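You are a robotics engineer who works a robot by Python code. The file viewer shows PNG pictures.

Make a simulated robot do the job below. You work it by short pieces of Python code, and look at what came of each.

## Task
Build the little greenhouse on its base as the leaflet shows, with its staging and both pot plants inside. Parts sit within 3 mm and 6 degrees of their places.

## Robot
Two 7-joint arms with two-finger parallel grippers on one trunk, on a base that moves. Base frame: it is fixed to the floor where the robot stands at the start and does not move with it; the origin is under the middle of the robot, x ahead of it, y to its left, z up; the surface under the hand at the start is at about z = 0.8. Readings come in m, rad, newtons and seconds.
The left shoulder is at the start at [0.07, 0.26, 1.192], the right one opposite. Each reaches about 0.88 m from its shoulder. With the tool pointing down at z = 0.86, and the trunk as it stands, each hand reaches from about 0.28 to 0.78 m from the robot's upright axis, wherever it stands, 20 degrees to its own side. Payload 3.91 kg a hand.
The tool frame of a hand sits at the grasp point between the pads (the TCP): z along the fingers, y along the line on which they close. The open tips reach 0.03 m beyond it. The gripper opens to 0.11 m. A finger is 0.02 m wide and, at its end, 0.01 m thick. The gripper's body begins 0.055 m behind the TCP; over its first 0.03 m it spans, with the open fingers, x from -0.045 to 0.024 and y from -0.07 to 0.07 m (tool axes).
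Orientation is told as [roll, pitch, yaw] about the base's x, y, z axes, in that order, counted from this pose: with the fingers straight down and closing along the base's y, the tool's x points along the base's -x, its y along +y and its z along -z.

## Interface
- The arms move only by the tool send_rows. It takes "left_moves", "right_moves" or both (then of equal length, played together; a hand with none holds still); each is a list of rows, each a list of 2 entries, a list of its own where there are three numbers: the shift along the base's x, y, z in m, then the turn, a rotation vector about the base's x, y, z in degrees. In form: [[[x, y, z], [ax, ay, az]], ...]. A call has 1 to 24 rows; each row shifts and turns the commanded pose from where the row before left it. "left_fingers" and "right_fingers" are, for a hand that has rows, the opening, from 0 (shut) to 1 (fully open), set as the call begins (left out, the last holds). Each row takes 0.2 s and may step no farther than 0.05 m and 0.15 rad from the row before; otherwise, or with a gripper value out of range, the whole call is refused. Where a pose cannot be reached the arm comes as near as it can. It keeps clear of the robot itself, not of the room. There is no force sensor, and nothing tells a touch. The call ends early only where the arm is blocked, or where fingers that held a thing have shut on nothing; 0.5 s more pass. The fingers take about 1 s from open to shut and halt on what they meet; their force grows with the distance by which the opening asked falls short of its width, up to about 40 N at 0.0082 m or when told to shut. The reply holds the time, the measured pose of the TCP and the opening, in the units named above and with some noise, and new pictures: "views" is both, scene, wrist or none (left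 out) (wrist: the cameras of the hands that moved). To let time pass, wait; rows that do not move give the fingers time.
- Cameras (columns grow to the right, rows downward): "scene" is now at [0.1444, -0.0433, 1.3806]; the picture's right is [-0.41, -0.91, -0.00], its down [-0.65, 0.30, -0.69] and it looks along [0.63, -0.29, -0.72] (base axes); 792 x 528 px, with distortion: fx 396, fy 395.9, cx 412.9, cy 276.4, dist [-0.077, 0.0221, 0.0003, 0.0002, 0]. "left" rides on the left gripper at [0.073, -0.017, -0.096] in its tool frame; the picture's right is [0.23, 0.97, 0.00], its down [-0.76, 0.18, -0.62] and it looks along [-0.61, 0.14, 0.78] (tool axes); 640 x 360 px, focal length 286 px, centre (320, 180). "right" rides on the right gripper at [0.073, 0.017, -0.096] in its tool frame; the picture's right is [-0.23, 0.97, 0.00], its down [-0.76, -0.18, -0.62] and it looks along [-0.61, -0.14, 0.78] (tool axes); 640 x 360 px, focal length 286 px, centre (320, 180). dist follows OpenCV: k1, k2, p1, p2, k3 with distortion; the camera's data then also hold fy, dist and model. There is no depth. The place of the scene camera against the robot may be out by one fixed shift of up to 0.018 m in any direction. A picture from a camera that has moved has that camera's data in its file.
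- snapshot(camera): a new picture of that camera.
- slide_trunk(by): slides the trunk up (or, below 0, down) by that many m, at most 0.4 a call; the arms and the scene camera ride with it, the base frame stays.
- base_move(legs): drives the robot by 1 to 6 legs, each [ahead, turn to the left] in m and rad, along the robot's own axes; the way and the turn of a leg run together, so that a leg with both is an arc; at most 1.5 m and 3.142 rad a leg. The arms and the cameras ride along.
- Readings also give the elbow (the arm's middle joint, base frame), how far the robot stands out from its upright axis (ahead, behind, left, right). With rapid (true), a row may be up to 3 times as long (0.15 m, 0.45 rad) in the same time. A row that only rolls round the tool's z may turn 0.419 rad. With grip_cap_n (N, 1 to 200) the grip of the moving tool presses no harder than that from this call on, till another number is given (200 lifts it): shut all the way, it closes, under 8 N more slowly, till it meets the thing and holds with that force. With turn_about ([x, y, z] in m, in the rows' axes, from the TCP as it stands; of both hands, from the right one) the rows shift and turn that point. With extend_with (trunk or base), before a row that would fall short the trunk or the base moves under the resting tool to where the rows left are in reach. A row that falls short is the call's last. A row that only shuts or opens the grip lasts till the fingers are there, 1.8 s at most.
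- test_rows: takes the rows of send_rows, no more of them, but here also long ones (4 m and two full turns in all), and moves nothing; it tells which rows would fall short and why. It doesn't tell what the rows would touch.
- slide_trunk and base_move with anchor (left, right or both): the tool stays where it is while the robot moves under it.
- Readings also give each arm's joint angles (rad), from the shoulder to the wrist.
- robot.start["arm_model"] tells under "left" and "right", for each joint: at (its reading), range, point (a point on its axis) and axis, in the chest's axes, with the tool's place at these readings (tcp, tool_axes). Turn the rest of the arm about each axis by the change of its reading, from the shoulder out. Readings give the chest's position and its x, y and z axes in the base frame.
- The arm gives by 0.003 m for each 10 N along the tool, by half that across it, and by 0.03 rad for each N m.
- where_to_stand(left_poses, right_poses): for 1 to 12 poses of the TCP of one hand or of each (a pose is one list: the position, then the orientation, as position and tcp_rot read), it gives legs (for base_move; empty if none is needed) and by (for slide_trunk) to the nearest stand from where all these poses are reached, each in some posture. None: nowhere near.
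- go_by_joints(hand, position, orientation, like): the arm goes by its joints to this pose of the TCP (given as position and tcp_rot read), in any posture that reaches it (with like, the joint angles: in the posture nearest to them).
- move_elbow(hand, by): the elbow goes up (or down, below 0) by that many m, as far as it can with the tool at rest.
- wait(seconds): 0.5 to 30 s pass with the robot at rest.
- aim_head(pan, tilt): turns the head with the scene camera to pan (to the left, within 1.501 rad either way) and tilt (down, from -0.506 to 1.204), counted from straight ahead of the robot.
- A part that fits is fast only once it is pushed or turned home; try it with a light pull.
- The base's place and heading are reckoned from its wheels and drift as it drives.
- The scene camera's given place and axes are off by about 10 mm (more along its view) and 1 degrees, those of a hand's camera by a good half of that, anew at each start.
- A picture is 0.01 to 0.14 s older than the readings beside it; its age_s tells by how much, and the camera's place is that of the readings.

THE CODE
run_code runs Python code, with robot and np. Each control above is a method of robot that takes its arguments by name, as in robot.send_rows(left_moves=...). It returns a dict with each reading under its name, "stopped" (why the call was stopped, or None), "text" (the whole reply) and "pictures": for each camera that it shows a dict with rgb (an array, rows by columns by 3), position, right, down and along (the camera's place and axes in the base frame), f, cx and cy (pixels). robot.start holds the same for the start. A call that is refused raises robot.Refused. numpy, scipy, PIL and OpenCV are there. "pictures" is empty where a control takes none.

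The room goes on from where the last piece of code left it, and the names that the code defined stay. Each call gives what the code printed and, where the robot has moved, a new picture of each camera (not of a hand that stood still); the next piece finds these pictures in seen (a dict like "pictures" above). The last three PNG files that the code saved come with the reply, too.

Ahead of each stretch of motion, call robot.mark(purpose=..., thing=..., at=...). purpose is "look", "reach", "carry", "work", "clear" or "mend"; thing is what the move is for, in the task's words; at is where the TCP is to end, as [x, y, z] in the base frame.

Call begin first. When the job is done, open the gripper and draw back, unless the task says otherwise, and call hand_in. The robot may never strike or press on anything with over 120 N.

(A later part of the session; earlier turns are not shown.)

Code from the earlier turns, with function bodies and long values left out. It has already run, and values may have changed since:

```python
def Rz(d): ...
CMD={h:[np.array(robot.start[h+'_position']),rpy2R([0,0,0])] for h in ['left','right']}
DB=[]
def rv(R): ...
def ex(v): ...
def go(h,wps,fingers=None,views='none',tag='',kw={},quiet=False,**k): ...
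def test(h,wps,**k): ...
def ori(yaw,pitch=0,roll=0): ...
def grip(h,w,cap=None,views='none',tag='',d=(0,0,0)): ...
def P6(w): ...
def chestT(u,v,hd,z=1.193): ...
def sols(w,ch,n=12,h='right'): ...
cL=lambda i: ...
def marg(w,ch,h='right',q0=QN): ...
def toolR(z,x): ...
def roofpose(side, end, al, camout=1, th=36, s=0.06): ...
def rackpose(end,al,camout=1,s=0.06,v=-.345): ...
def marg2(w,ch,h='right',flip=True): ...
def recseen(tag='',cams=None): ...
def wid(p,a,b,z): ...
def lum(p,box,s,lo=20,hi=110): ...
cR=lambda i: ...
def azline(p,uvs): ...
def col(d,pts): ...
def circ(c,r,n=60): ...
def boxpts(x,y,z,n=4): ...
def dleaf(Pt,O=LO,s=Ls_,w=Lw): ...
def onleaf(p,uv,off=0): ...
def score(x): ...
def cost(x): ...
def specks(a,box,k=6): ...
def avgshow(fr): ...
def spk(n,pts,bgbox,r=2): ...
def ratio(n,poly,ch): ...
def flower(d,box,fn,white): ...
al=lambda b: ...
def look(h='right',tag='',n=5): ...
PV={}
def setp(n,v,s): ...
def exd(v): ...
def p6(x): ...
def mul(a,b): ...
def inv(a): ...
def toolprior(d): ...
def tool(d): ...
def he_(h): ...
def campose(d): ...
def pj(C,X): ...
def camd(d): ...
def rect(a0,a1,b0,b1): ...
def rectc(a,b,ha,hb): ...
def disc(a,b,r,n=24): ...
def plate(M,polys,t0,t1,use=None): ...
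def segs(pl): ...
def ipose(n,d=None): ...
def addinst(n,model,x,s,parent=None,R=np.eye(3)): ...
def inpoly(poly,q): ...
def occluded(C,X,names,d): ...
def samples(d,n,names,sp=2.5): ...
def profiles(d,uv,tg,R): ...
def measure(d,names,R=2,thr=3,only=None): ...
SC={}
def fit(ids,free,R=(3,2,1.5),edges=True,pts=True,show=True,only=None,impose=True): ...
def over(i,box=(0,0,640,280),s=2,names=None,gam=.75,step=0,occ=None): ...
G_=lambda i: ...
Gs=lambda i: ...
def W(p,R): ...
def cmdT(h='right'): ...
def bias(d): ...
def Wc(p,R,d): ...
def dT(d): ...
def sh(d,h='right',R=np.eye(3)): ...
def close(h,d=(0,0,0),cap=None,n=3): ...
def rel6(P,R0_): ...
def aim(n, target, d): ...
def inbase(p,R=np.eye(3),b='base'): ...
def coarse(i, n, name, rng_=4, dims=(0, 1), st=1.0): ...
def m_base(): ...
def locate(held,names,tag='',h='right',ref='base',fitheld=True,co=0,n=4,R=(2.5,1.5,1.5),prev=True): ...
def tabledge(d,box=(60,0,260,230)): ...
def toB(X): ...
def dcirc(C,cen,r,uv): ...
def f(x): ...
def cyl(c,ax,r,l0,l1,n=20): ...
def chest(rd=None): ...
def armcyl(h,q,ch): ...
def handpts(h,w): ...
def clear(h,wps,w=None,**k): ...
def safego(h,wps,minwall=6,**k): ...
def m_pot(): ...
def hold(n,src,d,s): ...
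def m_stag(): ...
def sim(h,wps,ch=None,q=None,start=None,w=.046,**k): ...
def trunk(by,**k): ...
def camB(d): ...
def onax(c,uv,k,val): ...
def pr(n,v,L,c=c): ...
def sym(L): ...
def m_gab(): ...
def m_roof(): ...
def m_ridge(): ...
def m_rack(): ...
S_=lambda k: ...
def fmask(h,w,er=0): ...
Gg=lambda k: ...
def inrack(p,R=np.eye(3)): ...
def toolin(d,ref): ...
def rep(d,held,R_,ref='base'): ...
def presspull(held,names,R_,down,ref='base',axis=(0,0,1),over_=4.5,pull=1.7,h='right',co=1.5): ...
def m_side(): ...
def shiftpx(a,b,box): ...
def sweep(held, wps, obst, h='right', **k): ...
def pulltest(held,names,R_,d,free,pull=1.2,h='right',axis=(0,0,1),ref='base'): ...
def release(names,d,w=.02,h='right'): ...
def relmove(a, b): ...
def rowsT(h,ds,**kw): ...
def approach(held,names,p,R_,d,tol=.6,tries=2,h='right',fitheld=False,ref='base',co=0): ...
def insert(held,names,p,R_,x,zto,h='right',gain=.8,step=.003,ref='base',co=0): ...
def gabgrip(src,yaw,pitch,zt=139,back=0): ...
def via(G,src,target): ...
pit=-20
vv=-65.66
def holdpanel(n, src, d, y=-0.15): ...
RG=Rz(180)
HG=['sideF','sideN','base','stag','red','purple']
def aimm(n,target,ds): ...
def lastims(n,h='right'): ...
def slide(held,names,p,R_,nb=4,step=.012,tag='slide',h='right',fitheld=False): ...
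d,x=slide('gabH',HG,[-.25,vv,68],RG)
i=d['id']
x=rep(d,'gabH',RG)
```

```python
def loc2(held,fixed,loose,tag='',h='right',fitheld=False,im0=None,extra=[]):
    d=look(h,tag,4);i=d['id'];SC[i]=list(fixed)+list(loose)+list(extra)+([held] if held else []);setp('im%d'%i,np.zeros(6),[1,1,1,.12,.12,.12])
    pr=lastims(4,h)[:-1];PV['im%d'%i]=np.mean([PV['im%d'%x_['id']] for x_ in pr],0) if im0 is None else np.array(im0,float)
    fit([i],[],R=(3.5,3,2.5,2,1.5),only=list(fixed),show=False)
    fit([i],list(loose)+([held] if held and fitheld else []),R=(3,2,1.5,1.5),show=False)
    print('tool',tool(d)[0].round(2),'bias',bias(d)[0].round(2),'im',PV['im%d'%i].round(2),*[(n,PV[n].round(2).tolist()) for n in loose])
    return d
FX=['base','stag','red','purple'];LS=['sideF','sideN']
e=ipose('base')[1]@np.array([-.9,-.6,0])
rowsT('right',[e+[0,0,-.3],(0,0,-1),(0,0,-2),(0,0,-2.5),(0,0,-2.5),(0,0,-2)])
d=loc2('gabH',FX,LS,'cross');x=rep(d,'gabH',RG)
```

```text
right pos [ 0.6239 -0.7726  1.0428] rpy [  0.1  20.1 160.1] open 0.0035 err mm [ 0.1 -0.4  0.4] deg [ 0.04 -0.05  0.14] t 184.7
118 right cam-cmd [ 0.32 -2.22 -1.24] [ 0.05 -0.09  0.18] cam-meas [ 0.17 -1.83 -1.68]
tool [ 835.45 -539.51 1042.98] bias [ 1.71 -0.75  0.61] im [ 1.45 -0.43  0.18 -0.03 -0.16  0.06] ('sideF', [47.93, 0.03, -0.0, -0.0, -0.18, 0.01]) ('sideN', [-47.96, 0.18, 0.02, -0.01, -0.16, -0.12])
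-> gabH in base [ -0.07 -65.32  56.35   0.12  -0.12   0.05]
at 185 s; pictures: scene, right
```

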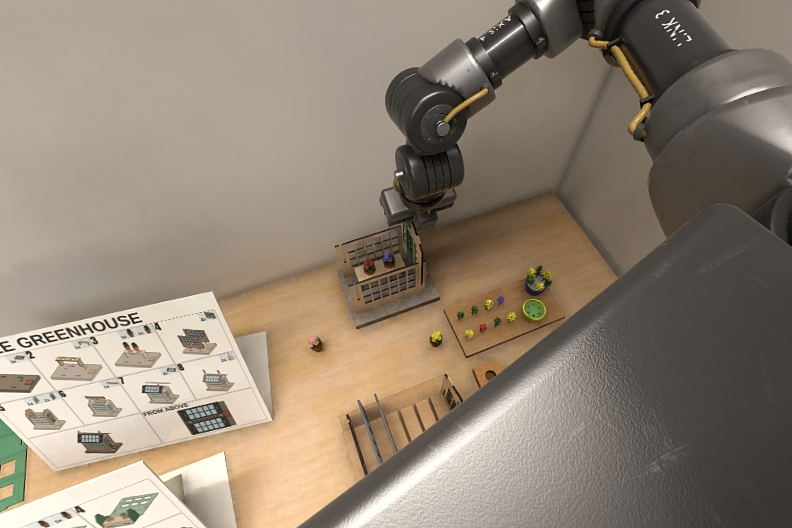

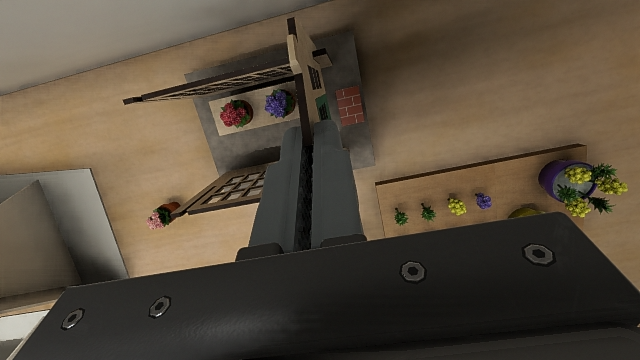

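```python
rowsT('right',[(0,0,-6),(0,0,-10),(0,0,-10),(0,0,-10),(0,0,-9),(0,0,-7),(0,0,-4),(0,0,-3),(0,0,-2.5),(0,0,0)])
dp=loc2('gabH',FX,LS,'gab1 press');x=rep(dp,'gabH',RG);print(toolin(dp,'base'))
over(dp['id'],(40,0,440,250),3).save('a.png')
```

```text
right pos [ 0.6232 -0.7747  0.9868] rpy [  0.1  20.3 160.1] open 0.0035 err mm [-0.6 -2.5  5.9] deg [-0.02 -0.22  0.14] t 186.7
119 right cam-cmd [ 0.35 -1.66  4.97] [-0.04 -0.18  0.08] cam-meas [ 0.91  0.83 -0.96]
tool [ 834.61 -539.71  987.4 ] bias [ 0.87 -0.95  6.54] im [ 0.63  1.59  0.6  -0.21 -0.14  0.1 ] ('sideF', [47.81, -0.23, -0.02, 0.03, -0.74, -0.15]) ('sideN', [-48.02, 0.05, 0.01, -0.01, -0.8, -0.15])
-> gabH in base [ -0.55 -66.11   0.8   -0.09  -0.25   0.04]
(array([-10.43, -65.79, 166.92]), array([   0.26,   20.39, -179.87]))
at 187 s; pictures: scene, right, a.png
```

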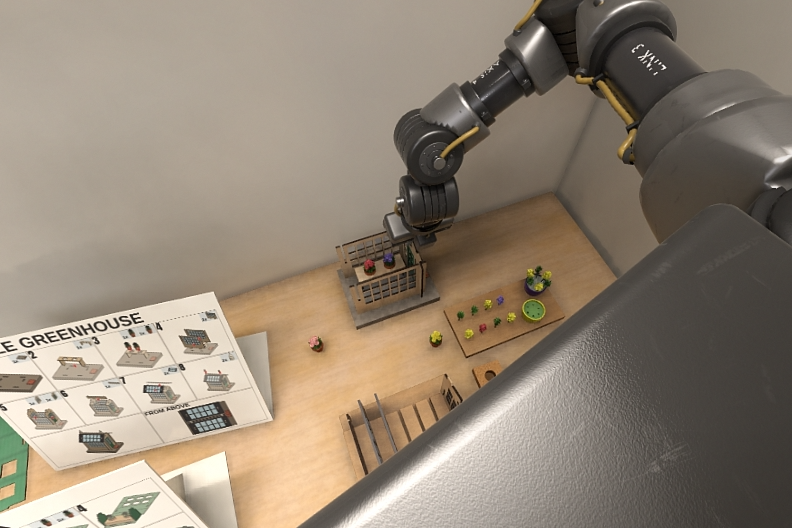

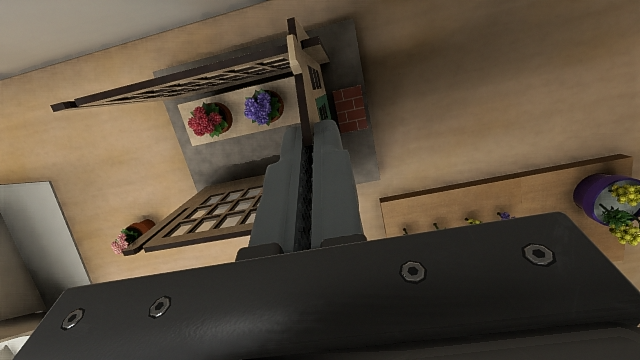

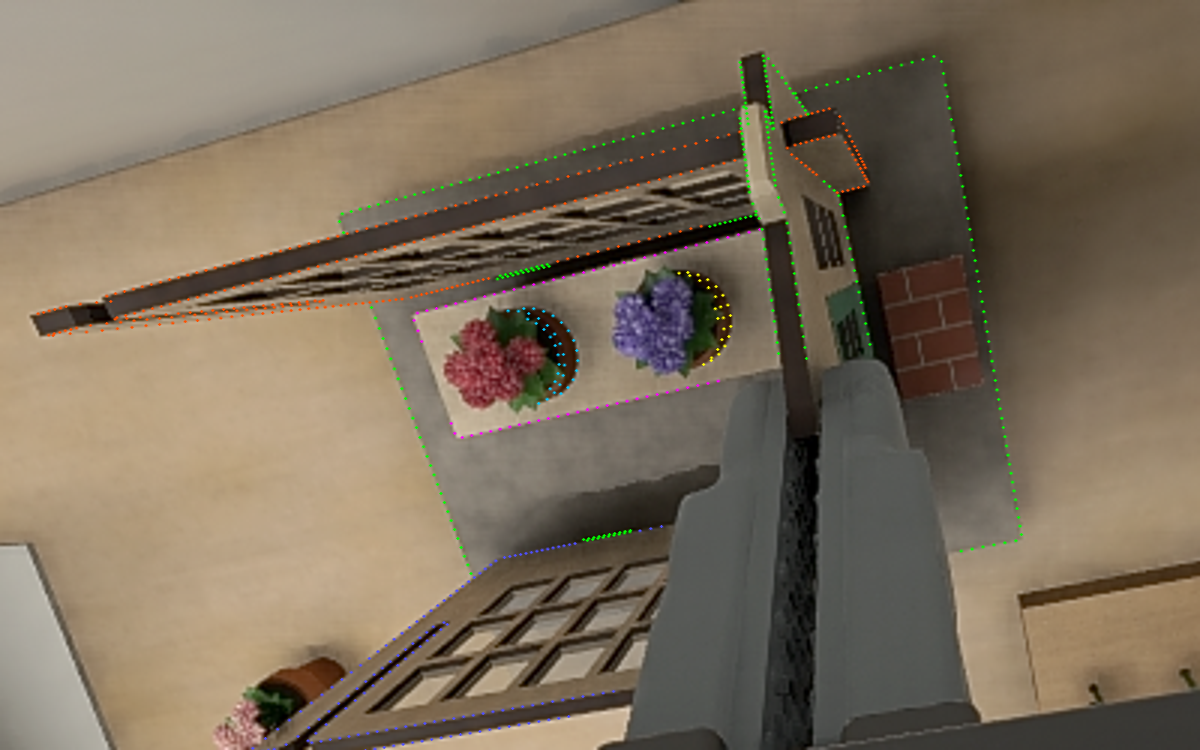

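```python
robot.mark(purpose='clear',thing='door gable',at=[float(x) for x in CMD['right'][0]+[0,0,.005]])
rowsT('right',[(.3,.1,2.2),(.3,.1,2.2)])
de=loc2('gabH',FX,LS,'gab1 ease');x=rep(de,'gabH',RG)
grip('right',.018)
addinst('gabD','gab',np.array([0,vv,0,0,0,0.]),[.7,.3,1,.3,.3,.2],'base',RG)
d=loc2(None,FX,LS+['gabD'],'gab1 released')
over(d['id'],(40,0,440,250),3).save('a.png')
```

```text
right pos [ 0.6231 -0.774   0.988 ] rpy [ -0.1  20.2 160.1] open 0.0035 err mm [-1.3 -1.8  2.7] deg [ 0.1  -0.2   0.18] t 187.4
120 right cam-cmd [-1.77 -2.72  0.65] [ 0.17 -0.23  0.26] cam-meas [-0.48 -0.93 -2.08]
tool [ 834.72 -540.37  987.59] bias [ 0.38 -1.81  2.33] im [ 1.04  0.3  -0.41 -0.24 -0.15  0.04] ('sideF', [47.83, -0.31, -0.01, 0.04, -0.68, -0.15]) ('sideN', [-48.05, 0.09, 0.02, -0.01, -0.81, -0.12])
-> gabH in base [ -0.51 -66.35   0.98   0.05  -0.22   0.1 ]
right pos [ 0.6233 -0.7742  0.9878] rpy [ -0.1  20.2 160.1] open 0.0185 err mm [-1.1 -2.   2.5] deg [ 0.15 -0.22  0.2 ] t 187.9
121 right cam-cmd [-1.6  -2.96  0.48] [ 0.19 -0.21  0.24] cam-meas [-0.51 -0.96 -2.06]
tool [ 835.02 -540.65  987.29] bias [ 0.68 -2.1   2.03] im [ 1.09  0.14 -0.51 -0.2  -0.11  0.03] ('sideF', [47.83, -0.24, -0.01, 0.03, -0.23, -0.11]) ('sideN', [-48.03, 0.05, 0.01, -0.02, -0.19, -0.15]) ('gabD', [-0.38, -66.19, -0.03, -0.06, -0.29, -0.05])
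at 188 s; pictures: scene, right, a.png
```

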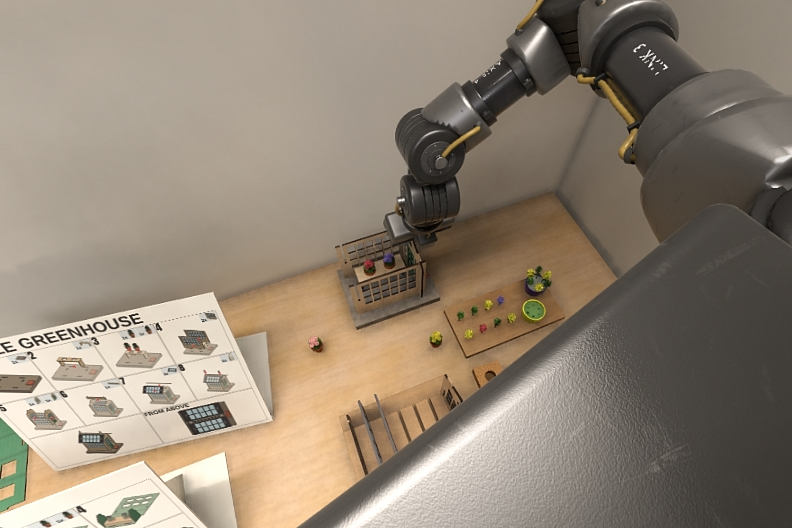

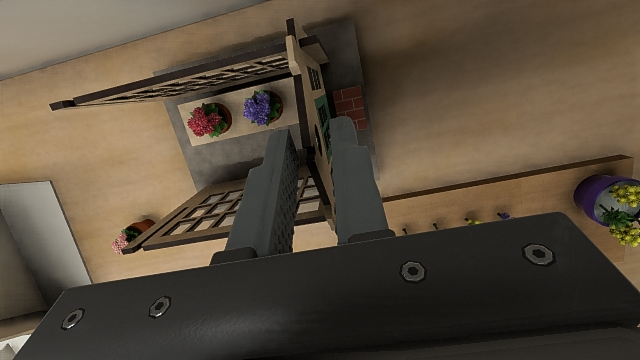

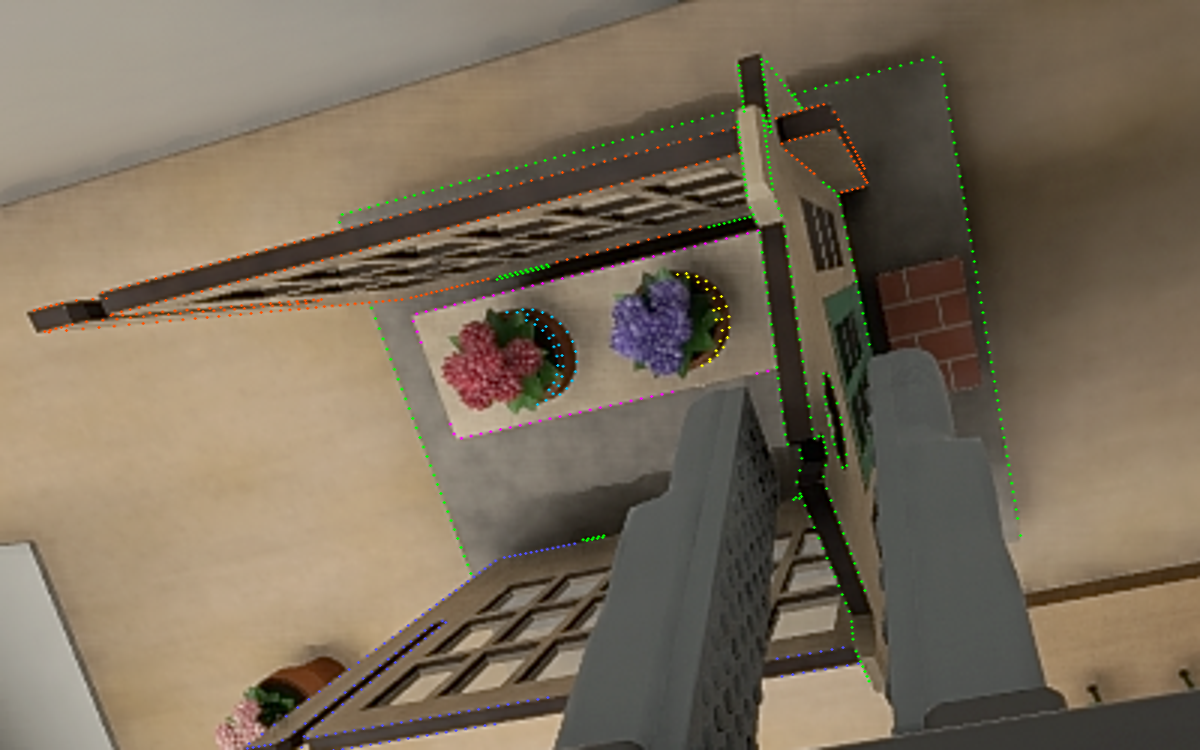

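```python
nm='gab2';vv=65.66
b0=DB[110]
G=gabgrip(nm,360,pit);G1=gabgrip(nm,360,pit,back=34);G2=gabgrip(nm,345,pit,back=52)
w1=[sh((0,0,48)),Wc(np.array([700,-500,1030.]),ori(265,-15),b0),Wc(G2[0]+[35,0,0],G2[1],b0),Wc(*G1,b0)]
o,q=sim('right',w1+[W(*G)],w=.016);print(o,q)
I=ipose(nm)
tg=[(I[0]+[0,0,25],I[1]),(I[0]+[85,12,100],Rz(-12)@I[1]),(np.array([705,-440,968.]),Rz(-85)@I[1]),inbase([-25,vv-4,155],Rz(-165)),inbase([0,vv,133],RG)]
print('   carry',*sim('right',[W(*via(G,nm,t)) for t in tg],q=q,start=W(*G),w=.004))
sweep(None,w1,['sideN','gabD','gab2'],blend=.02)
robot.mark(purpose='reach',thing='plain gable',at=[float(x) for x in W(*G)[0]])
safego('right',w1,fingers=.018,blend=.02,astep=.145)
RKs=['gab2','rack','roof1','roof2','ridge0']
d=locate(None,RKs,'gab2 pre',co=4,prev=False)
over(d['id'],(0,0,640,280),2).save('a.png')
```

```text
[ 61.32 160.8    0.09  -0.03] [ 1.31  0.41 -2.26  2.33 -0.92 -0.39 -2.73]
   carry [ 60.56 188.66   0.1   -0.1 ] [ 1.84  0.29 -2.16  2.01 -1.12 -0.3   0.36]
sideN min 38 at 0% [38 56 55 59 72 93 99 99 99 99 99]
gabD min 6 at 0% [ 6 27 38 50 68 93 99 99 99 99 99]
gab2 min 11 at 100% [99 99 99 99 99 99 92 69 53 39 11]
clear: wall 61 (end 101) leaflet 272 rightwall 161 table 151 ikerr 0.1 q [ 1.39  0.4  -2.24  2.43 -0.95 -0.36 -2.62]
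24 every row is in reach
right pos [ 0.3513 -0.6345  1.0056] rpy [  0.   20.1 -19.3] open 0.0185 err mm [-0.9 -1.2  1.3] deg [0.02 0.01 0.3 ] t 193.2
q [1.353, 0.422, -2.185, 2.433, -1.011, -0.363, -2.618] chest z 1.4179
122 right cam-cmd [-1.02 -1.79 -0.92] [0.06 0.09 0.33] cam-meas [-0.12 -0.63 -2.27]
tool [ 532.95 -492.84 1004.47] bias [ 0.55 -1.18  0.22] im [ 1.04  0.2  -1.13  0.15 -0.03  0.02]
at 193 s; pictures: scene, right, a.png
```

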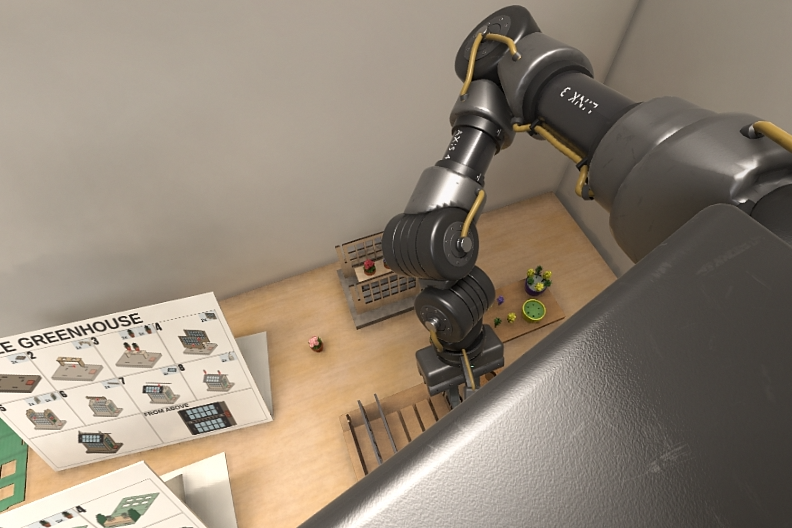

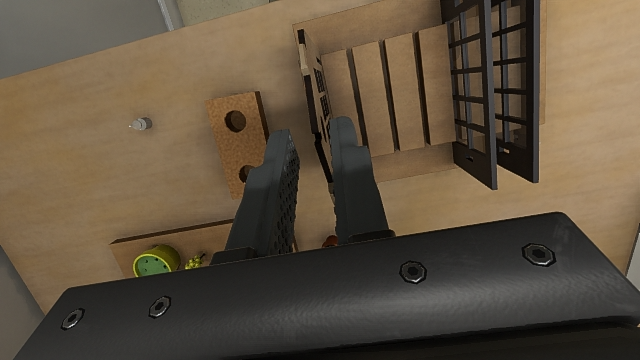

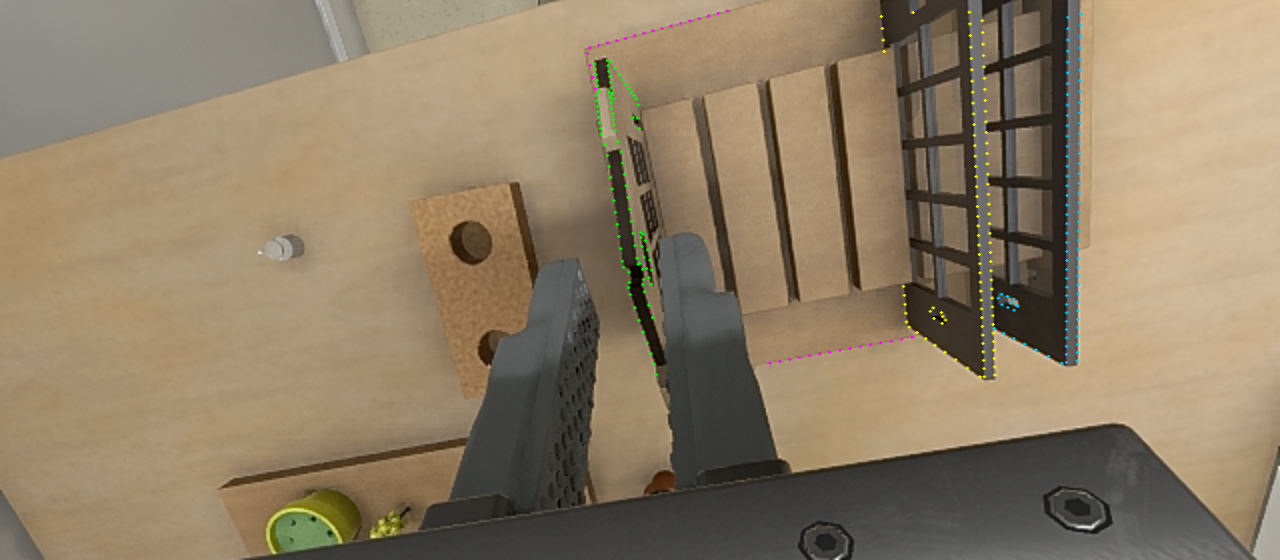

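```python
go('right',[Wc(*G,d)],step=.012)
d=locate(None,RKs,'gab2 at',prev=False);print(toolin(d,'gab2'),(tool(d)[0]-G[0]).round(2))
assert np.abs(tool(d)[0]-G[0]).max()<2.5
close('right',cap=40)
d0=d;d=locate(None,RKs[1:],'gab2 grip')
holdpanel('gabH','gab2',d0,y=-.3);print(PV['gabH'].round(2));dg=d
SC[d['id']]=RKs[1:]+['gabH'];fit([d['id']],['gabH'],R=(2.5,2,1.5))
over(d['id'],(200,0,440,260),3).save('a.png')
I=ipose('gab2')
tg=[(I[0]+[0,0,25],I[1]),(I[0]+[85,12,100],Rz(-12)@I[1]),(np.array([705,-440,968.]),Rz(-85)@I[1]),inbase([-25,vv-4,155],Rz(-165))]
w2=[aim('gabH',t,d) for t in tg]
def aimb(n,target,d,ds):
    bs=[bias(x_) for x_ in ds];b=np.mean([x_[0] for x_ in bs],0);Rb=ex(np.mean([rv(x_[1]) for x_ in bs],0))
    p,R=mul(target,inv(mul(inv(tool(d)),ipose(n,d))));return W(p-b,Rb.T@R)
w2+=[aimb('gabH',inbase([-.3,vv,131.5],RG),d,[DB[k] for k in(112,114,115,116)])]
sweep('gabH',w2,['roof2','yellow','pink','sideN','sideF','gabD'],blend=.025);clear('right',w2,blend=.025);test('right',w2,blend=.025);
```

```text
right pos [ 0.3505 -0.635   0.9717] rpy [ -0.2  19.8 -20. ] open 0.0185 err mm [-2.3 -1.6  0.7] deg [-0.07 -0.18 -0.1 ] t 194.4
123 right cam-cmd [-0.38 -2.95  1.32] [-0.04 -0.2  -0.11] cam-meas [ 1.96 -1.37  0.63]
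tool [ 533.95 -493.01  972.3 ] bias [ 0.92 -1.48  1.3 ] im [ 2.65  0.75  0.6  -0.06  0.04 -0.02]
(array([ 10.47,  -0.29, 167.8 ]), array([-0.24, 19.81, -0.54])) [ 0.37 -0.29  1.08]
right pos [ 0.3507 -0.6349  0.9717] rpy [ -0.2  19.8 -20. ] open 0.0037 err mm [-2.1 -1.5  0.7] deg [-0.07 -0.18 -0.1 ] t 194.9
124 right cam-cmd [-0.18 -2.86  1.33] [-0.04 -0.21 -0.11] cam-meas [ 1.97 -1.38  0.63]
tool [ 533.88 -492.65  971.56] bias [ 0.85 -1.12  0.55] im [ 2.42  0.95 -0.14  0.01 -0.09 -0.08]
[-47.01  -0.3  161.42   0.05   0.     0.1 ]
gabH [-46.74  -0.19 161.51   0.03   0.     0.06] +- [0.2  0.17 0.29 0.07 0.09 0.09]
im124 [ 2.47  0.95 -0.08 -0.   -0.08 -0.07] +- [0.34 0.16 0.27 0.07 0.09 0.06]
{(124, 'rack'): (31, 0.19), (124, 'roof1'): (101, 0.13), (124, 'roof2'): (109, 0.13), (124, 'gabH'): (72, 0.19)}
roof2 min 59 at 30% [99 99 72 59 76 99 99 99 99 99 99]
yellow min 45 at 10% [89 45 63 79 96 99 99 99 99 99 99]
pink min 99 at 0% [99 99 99 99 99 99 99 99 99 99 99]
sideN min 4 at 100% [99 99 99 99 93 88 58 28 27 26  4]
sideF min 4 at 100% [99 99 99 99 99 99 99 99 63 32  4]
gabD min 85 at 58% [99 99 99 96 88 86 85 88 97 99 99]
clear: wall 62 (end 62) leaflet 188 rightwall 187 table 137 ikerr 0.1 q [ 1.79  0.31 -2.09  2.01 -1.19 -0.32  0.35]
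24 every row is in reach
at 195 s; pictures: scene, right, a.png
```

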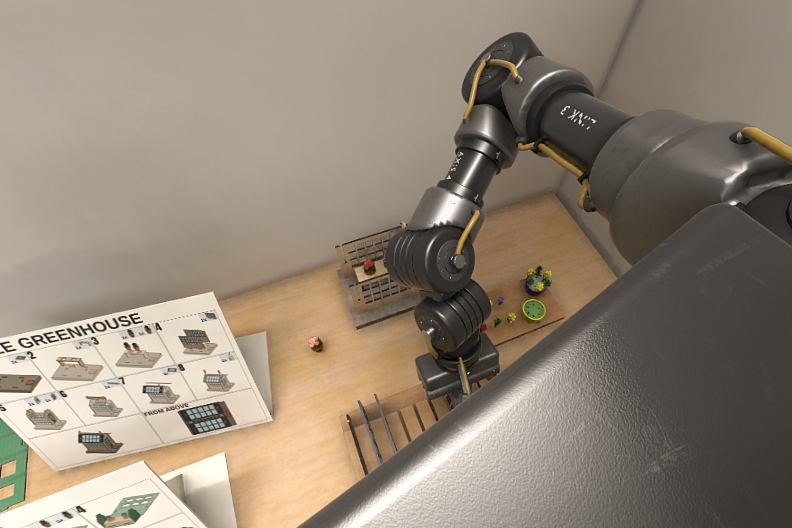

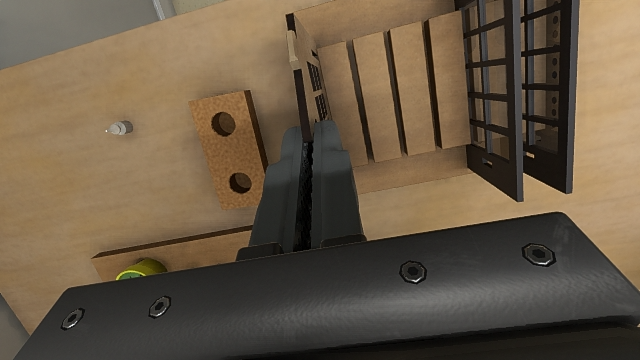

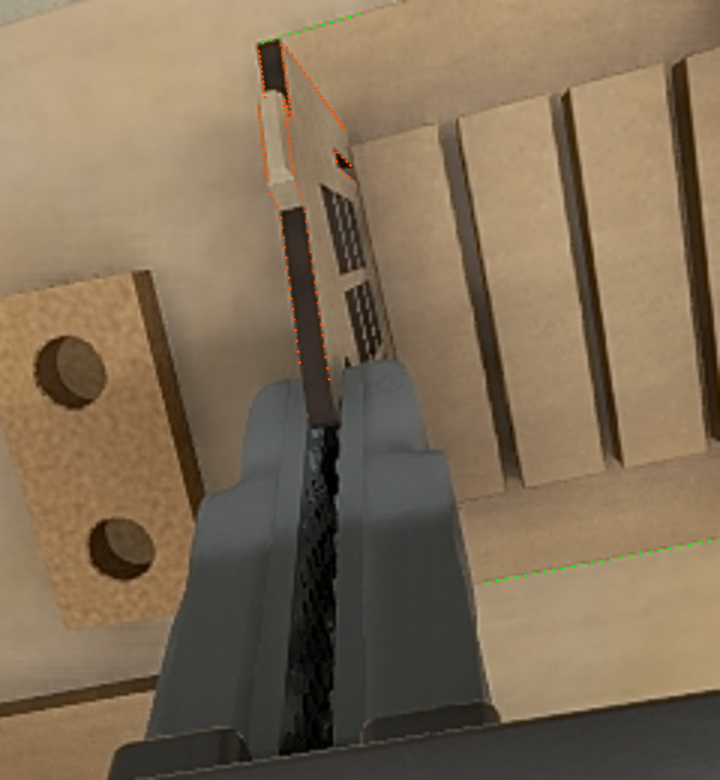

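```python
robot.mark(purpose='carry',thing='plain gable',at=[float(x) for x in aim('gabH',inbase([0,vv,0],RG),d)[0]])
safego('right',w2,blend=.025,astep=.14,fingers=0)
d=loc2('gabH',FX,LS+['gabD'],'gab2 pre-place',fitheld=True,im0=[.5,.3,0,-.05,-.15,0]);x=rep(d,'gabH',RG)
over(d['id'],(220,0,480,200),4).save('a.png')
```

```text
clear: wall 62 (end 62) leaflet 188 rightwall 187 table 137 ikerr 0.1 q [ 1.79  0.31 -2.09  2.01 -1.19 -0.32  0.35]
24 every row is in reach
right pos [ 0.6677 -0.6486  1.1187] rpy [  0.1  19.8 160. ] open 0.0031 err mm [-0.1 -0.7  1. ] deg [-0.1   0.01 -0.1 ] t 201.0
q [1.792, 0.309, -2.089, 2.007, -1.196, -0.314, 0.351] chest z 1.4171
125 right cam-cmd [ 0.63 -2.08 -0.77] [-0.01 -0.08 -0.12] cam-meas [ 0.72 -1.41 -1.76]
tool [ 837.12 -408.17 1118.29] bias [ 0.37 -1.23  0.58] im [ 0.24 -0.56 -0.41  0.01 -0.1   0.07] ('sideF', [47.91, 0.02, -0.0, -0.0, -0.21, -0.15]) ('sideN', [-47.95, 0.01, -0.01, -0.0, -0.18, -0.06]) ('gabD', [-0.38, -65.85, 0.27, 0.13, -0.25, 0.02])
-> gabH in base [ -0.87  66.03 130.12   0.14  -0.05  -0.18]
at 201 s; pictures: scene, right, a.png
```

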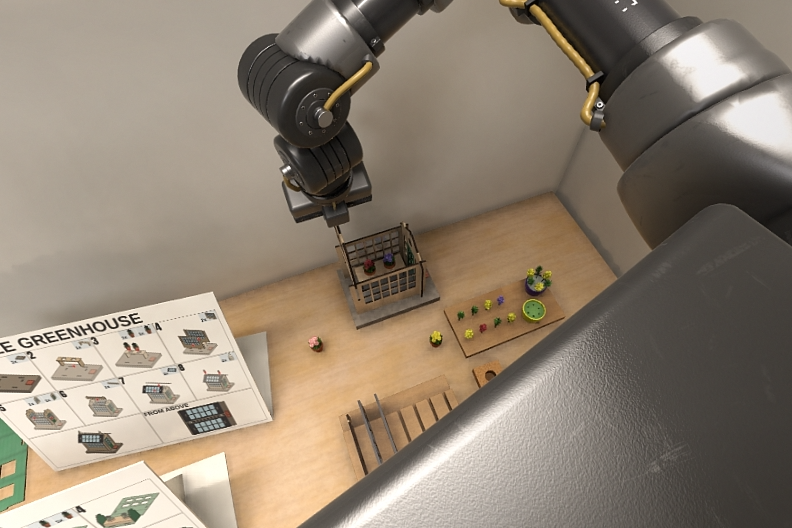

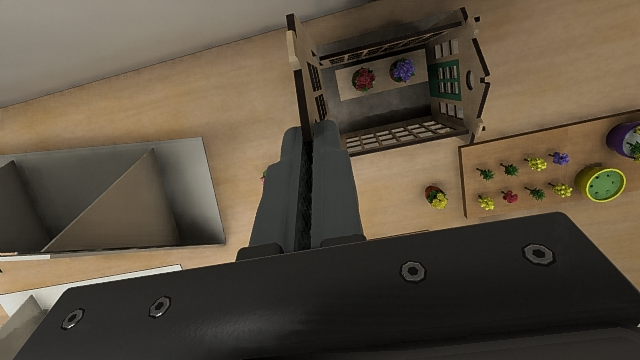

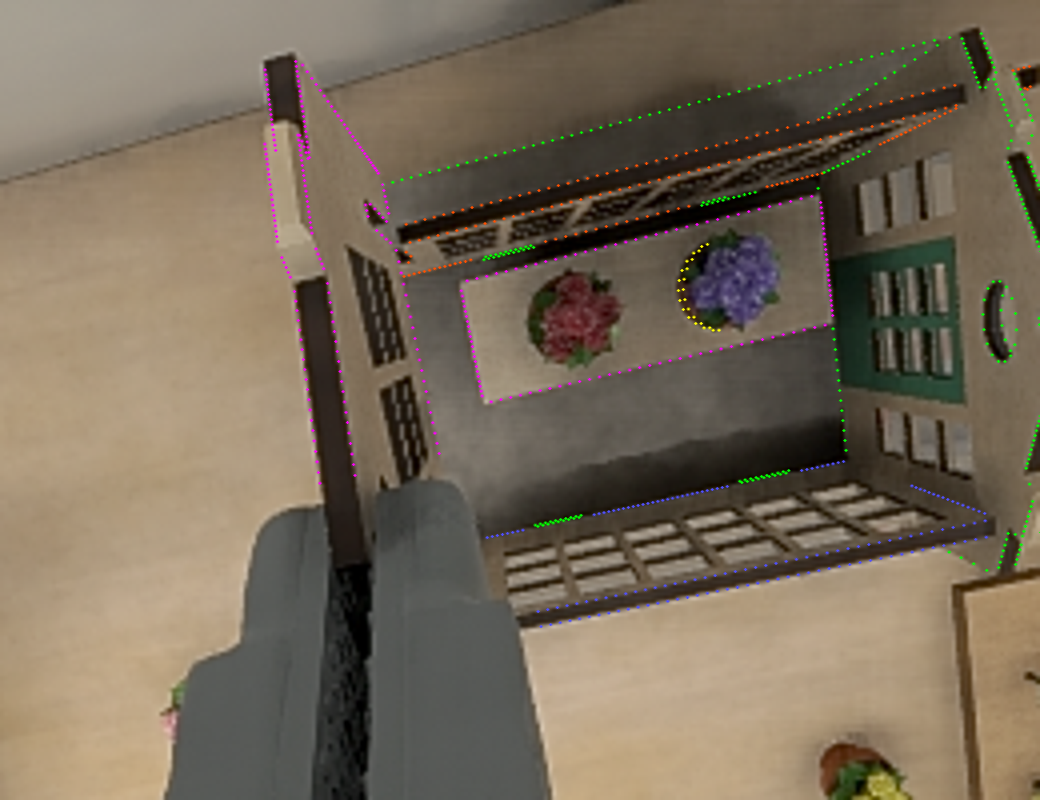

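```python
FX=['base','stag','red','purple','gabD']
robot.mark(purpose='work',thing='plain gable',at=[float(x) for x in aim('gabH',inbase([0,vv,0],RG),d)[0]])
e=ipose('base')[1]@np.array([.4,-.3,0])
rowsT('right',[e+[0,0,-2],(0,0,-2.5),(0,0,-2.5),(0,0,-3)])
d=loc2('gabH',FX,LS,'part');x=rep(d,'gabH',RG)
```

```text
right pos [ 0.6692 -0.6502  1.109 ] rpy [  0.1  19.8 160.1] open 0.0031 err mm [ 1.1 -1.9  1.3] deg [-0.1   0.01  0.08] t 202.1
126 right cam-cmd [ 1.08 -1.66 -0.1 ] [-0.05  0.09 -0.06] cam-meas [-0.06  0.19 -1.39]
tool [ 838.36 -408.28 1109.21] bias [ 1.22 -1.03  1.5 ] im [-0.44  0.38  0.21  0.03 -0.11  0.07] ('sideF', [47.92, 0.02, -0.0, -0.0, -0.19, -0.16]) ('sideN', [-47.96, 0.0, -0.0, -0.0, -0.19, -0.02])
-> gabH in base [  0.18  65.92 121.02   0.12   0.02  -0.07]
at 202 s; pictures: scene, right
```

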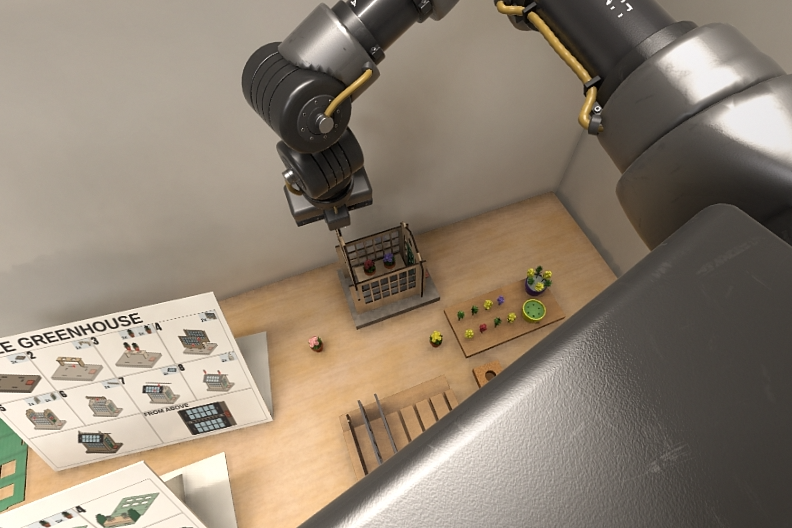

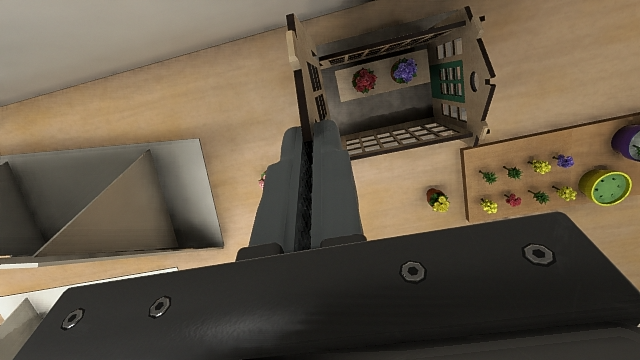

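```python
e=ipose('base')[1]@np.array([-.6,-.5,0])/2
rowsT('right',[e+[0,0,-8],e+[0,0,-13],(0,0,-14),(0,0,-12),(0,0,-5.5)])
d=loc2('gabH',FX,LS,'precross');x=rep(d,'gabH',RG)
e=np.array([-.3-x[0],vv-x[1],0])
if np.abs(e).max()<1.3:
    e=ipose('base')[1]@e*.8
    rowsT('right',[e+[0,0,-.7],(0,0,-1.5),(0,0,-2),(0,0,-2.5),(0,0,-2.5),(0,0,-2.5)])
    d=loc2('gabH',FX,LS,'cross');x=rep(d,'gabH',RG)
```

```text
right pos [ 0.6674 -0.6502  1.0566] rpy [  0.1  19.8 160.1] open 0.0031 err mm [ 0.1 -1.6  1.4] deg [-0.1   0.01  0.08] t 203.6
127 right cam-cmd [ 1.29 -2.59  1.5 ] [-0.06  0.12  0.11] cam-meas [ 1.22 -1.01  0.11]
tool [ 837.66 -409.55 1057.12] bias [ 1.13 -1.82  1.91] im [ 0.57 -0.33  0.52  0.06 -0.13  0.02] ('sideF', [47.83, 0.02, -0.01, -0.0, -0.24, -0.12]) ('sideN', [-48.04, 0.0, 0.0, -0.0, -0.15, -0.05])
-> gabH in base [-0.49 64.74 68.93  0.14  0.01 -0.04]
right pos [ 0.6693 -0.65    1.0444] rpy [  0.2  19.8 160.1] open 0.0031 err mm [ 1.6 -2.   0.9] deg [-0.15  0.03 -0.  ] t 205.1
128 right cam-cmd [ 1.61 -2.06  0.39] [-0.1  -0.06 -0.02] cam-meas [ 0.03 -0.04 -0.5 ]
tool [ 838.69 -408.33 1044.84] bias [ 1.99 -1.32  1.33] im [-0.14  0.11  0.44  0.11 -0.07  0.09] ('sideF', [47.86, -0.0, -0.01, 0.0, -0.21, -0.16]) ('sideN', [-48.01, -0.01, 0.0, -0.0, -0.17, -0.15])
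-> gabH in base [ 0.6  66.08 56.66  0.17 -0.02 -0.06]
at 205 s; pictures: scene, right
```

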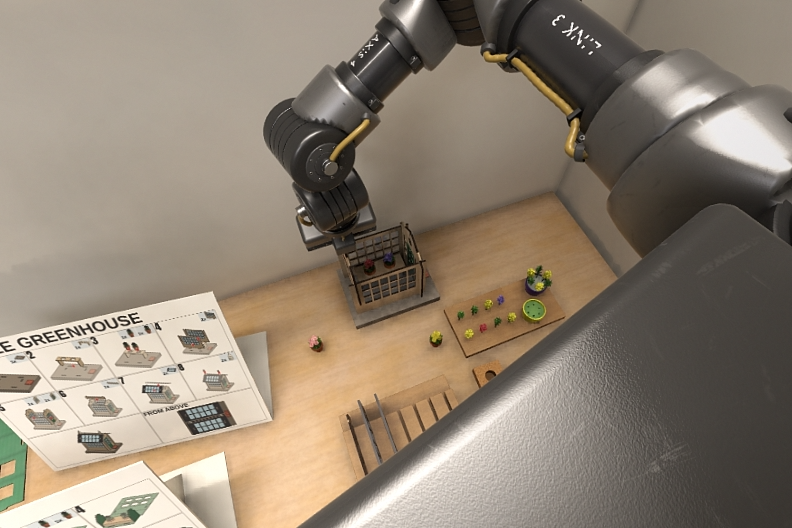

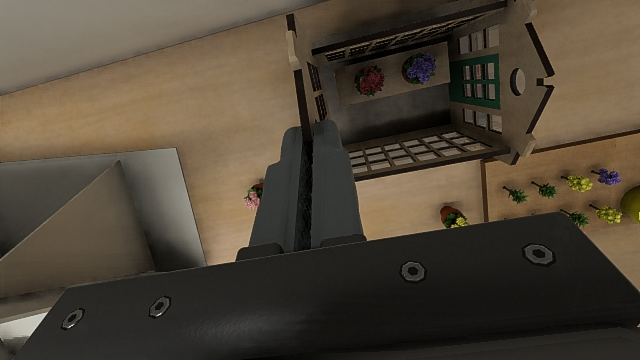

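```python
rowsT('right',[(-.1,-.1,-6),(-.1,-.1,-10),(0,0,-10),(0,0,-10),(0,0,-9),(0,0,-7),(0,0,-4),(.3,0,-3),(.3,0,-2.5),(0,0,0)])
dp=loc2('gabH',FX,LS,'gab2 press');x=rep(dp,'gabH',RG);print(toolin(dp,'base'))
over(dp['id'],(240,0,640,250),3).save('a.png')
```

```text
right pos [ 0.6675 -0.6484  0.9884] rpy [  0.3  19.9 160.1] open 0.0031 err mm [-0.5 -0.1  6.4] deg [-0.3  -0.04 -0.04] t 207.2
129 right cam-cmd [ 0.96 -2.57  5.1 ] [-0.13 -0.03  0.12] cam-meas [ 1.5  -2.46 -1.29]
tool [ 837.41 -407.38  988.6 ] bias [ 0.3  -0.18  6.59] im [ 0.78  0.09  0.2  -0.06 -0.38  0.01] ('sideF', [47.95, 0.17, -0.0, -0.01, 0.18, -0.14]) ('sideN', [-48.0, 0.03, -0.01, -0.01, 0.19, -0.19])
-> gabH in base [ 0.31 66.34  0.49 -0.06 -0.38 -0.09]
(array([-11.44,  66.56, 168.21]), array([  0.21,  20.2 , 180.  ]))
at 207 s; pictures: scene, right, a.png
```

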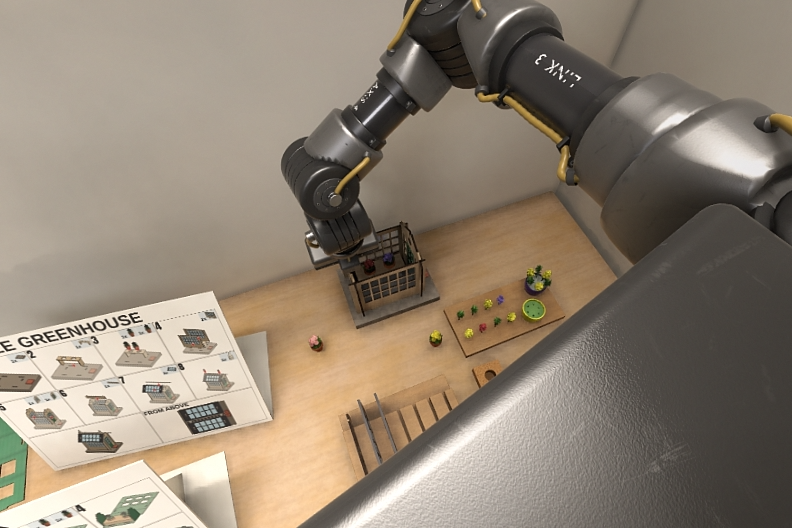

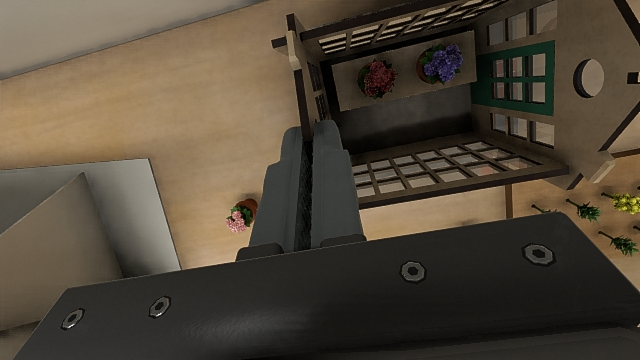

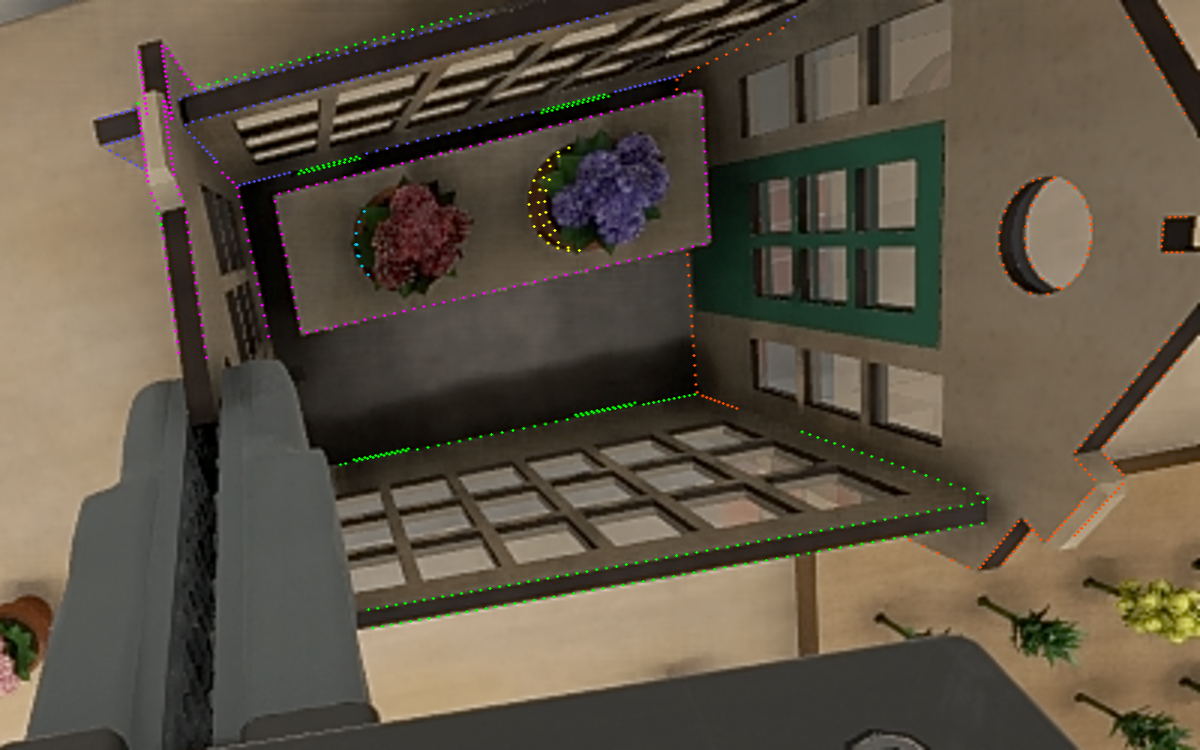

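```python
robot.mark(purpose='clear',thing='plain gable',at=[float(x) for x in CMD['right'][0]+[0,0,.005]])
rowsT('right',[(-.1,0,2.3),(-.1,0,2.3)])
grip('right',.018)
addinst('gabP','gab',np.array([0,vv,0,0,0,0.]),[.7,.3,1,.3,.3,.2],'base',RG)
d=loc2(None,FX,LS+['gabP'],'gab2 released')
ids=[121,125,126,127,d['id']]
fit(ids,['sideF','sideN','gabD','gabP','red','purple'],R=(2,1.5),only=['base','stag','red','purple','sideF','sideN','gabD','gabP'])
over(d['id'],(240,0,640,250),3).save('a.png')
```

```text
right pos [ 0.6675 -0.6487  0.9884] rpy [  0.2  19.9 160.1] open 0.0031 err mm [-0.4 -0.5  1.8] deg [-0.19 -0.08 -0.  ] t 207.9
right pos [ 0.6678 -0.6506  0.9874] rpy [  0.2  19.5 160.1] open 0.0183 err mm [-0.1 -2.4  0.8] deg [-0.08  0.24  0.06] t 208.9
130 right cam-cmd [ 0.14 -3.17 -0.16] [-0.12  0.24  0.04] cam-meas [ 0.19 -0.8  -0.96]
tool [ 838.15 -408.6   987.69] bias [ 1.25 -1.39  1.08] im [ 0.55  0.88  0.29 -0.01 -0.36  0.01] ('sideF', [47.86, 0.07, -0.01, -0.01, 0.08, -0.16]) ('sideN', [-47.99, 0.05, 0.01, -0.02, 0.11, -0.21]) ('gabP', [0.09, 65.88, 0.03, 0.01, -0.21, -0.07])
sideF [47.77 -0.12 -0.    0.01 -0.05 -0.19] +- [0.06 0.13 0.1  0.05 0.04 0.04]
sideN [-47.97   0.07  -0.01  -0.    -0.01  -0.15] +- [0.07 0.12 0.09 0.05 0.05 0.05]
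gabD [ -0.43 -66.13   0.3   -0.02  -0.2   -0.06] +- [0.12 0.09 0.16 0.05 0.06 0.05]
gabP [-0.09 66.    0.08  0.09 -0.3   0.04] +- [0.4  0.14 0.59 0.08 0.18 0.07]
red [20.57 22.56 23.38 -0.43 -0.73 -0.  ] +- [0.57 0.48 0.42 1.23 1.39 0.01]
purple [ 20.11 -22.3   22.91  -1.01   1.21   0.  ] +- [0.78 0.95 1.16 1.93 1.72 0.01]
im121 [ 1.54  0.18 -0.71 -0.17  0.07 -0.02] +- [0.12 0.14 0.16 0.05 0.05 0.04]
im125 [ 0.89 -0.58 -0.82 -0.02  0.02  0.01] +- [0.23 0.3  0.25 0.07 0.05 0.05]
im126 [ 0.14  0.26 -0.29  0.02  0.    0.01] +- [0.22 0.3  0.24 0.07 0.05 0.05]
im127 [ 1.3  -0.22  0.25 -0.01  0.03 -0.09] +- [0.18 0.23 0.2  0.07 0.05 0.05]
im130 [ 0.11  0.76  0.32  0.08 -0.45  0.13] +- [0.12 0.15 0.14 0.06 0.05 0.04]
{(121, 'base'): (88, 0.24), (121, 'stag'): (43, 0.15), (121, 'red'): (22, 0.18), (121, 'purple'): (11, 1.18), (121, 'sideF'): (164, 0.13), (121, 'sideN'): (101, 0.16), (121, 'gabD'): (125, 0.15), (125, 'base'): (46, 0.27), (125, 'stag'): (56, 0.13), (125, 'red'): (6, 0.22), (125, 'purple'): (8, 0.29), (125, 'sideF'): (83, 0.18), (125, 'sideN'): (77, 0.07), (125, 'gabD'): (143, 0.16), (126, 'base'): (48, 0.29), (126, 'stag'): (58, 0.13), (126, 'red'): (8, 0.11), (126, 'purple'): (9, 0.26), (126, 'gabD'): (126, 0.17), (126, 'sideF'): (86, 0.17), (126, 'sideN'): (77, 0.1), (127, 'base'): (26, 0.44), (127, 'stag'): (67, 0.17), (127, 'red'): (10, 0.55), (127, 'purple'): (7, 0.38), (127, 'gabD'): (128, 0.19), (127, 'sideF'): (103, 0.13), (127, 'sideN'): (81, 0.1), (130, 'base'): (29, 0.31), (130, 'stag'): (70, 0.31), (130, 'red'): (5, 0.39), (130, 'purple'): (16, 0.92), (130, 'gabD'): (131, 0.2), (130, 'sideF'): (103, 0.16), (130, 'sideN'): (109, 0.12), (130, 'gabP'): (122, 0.16)}
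at 209 s; pictures: scene, right, a.png
```

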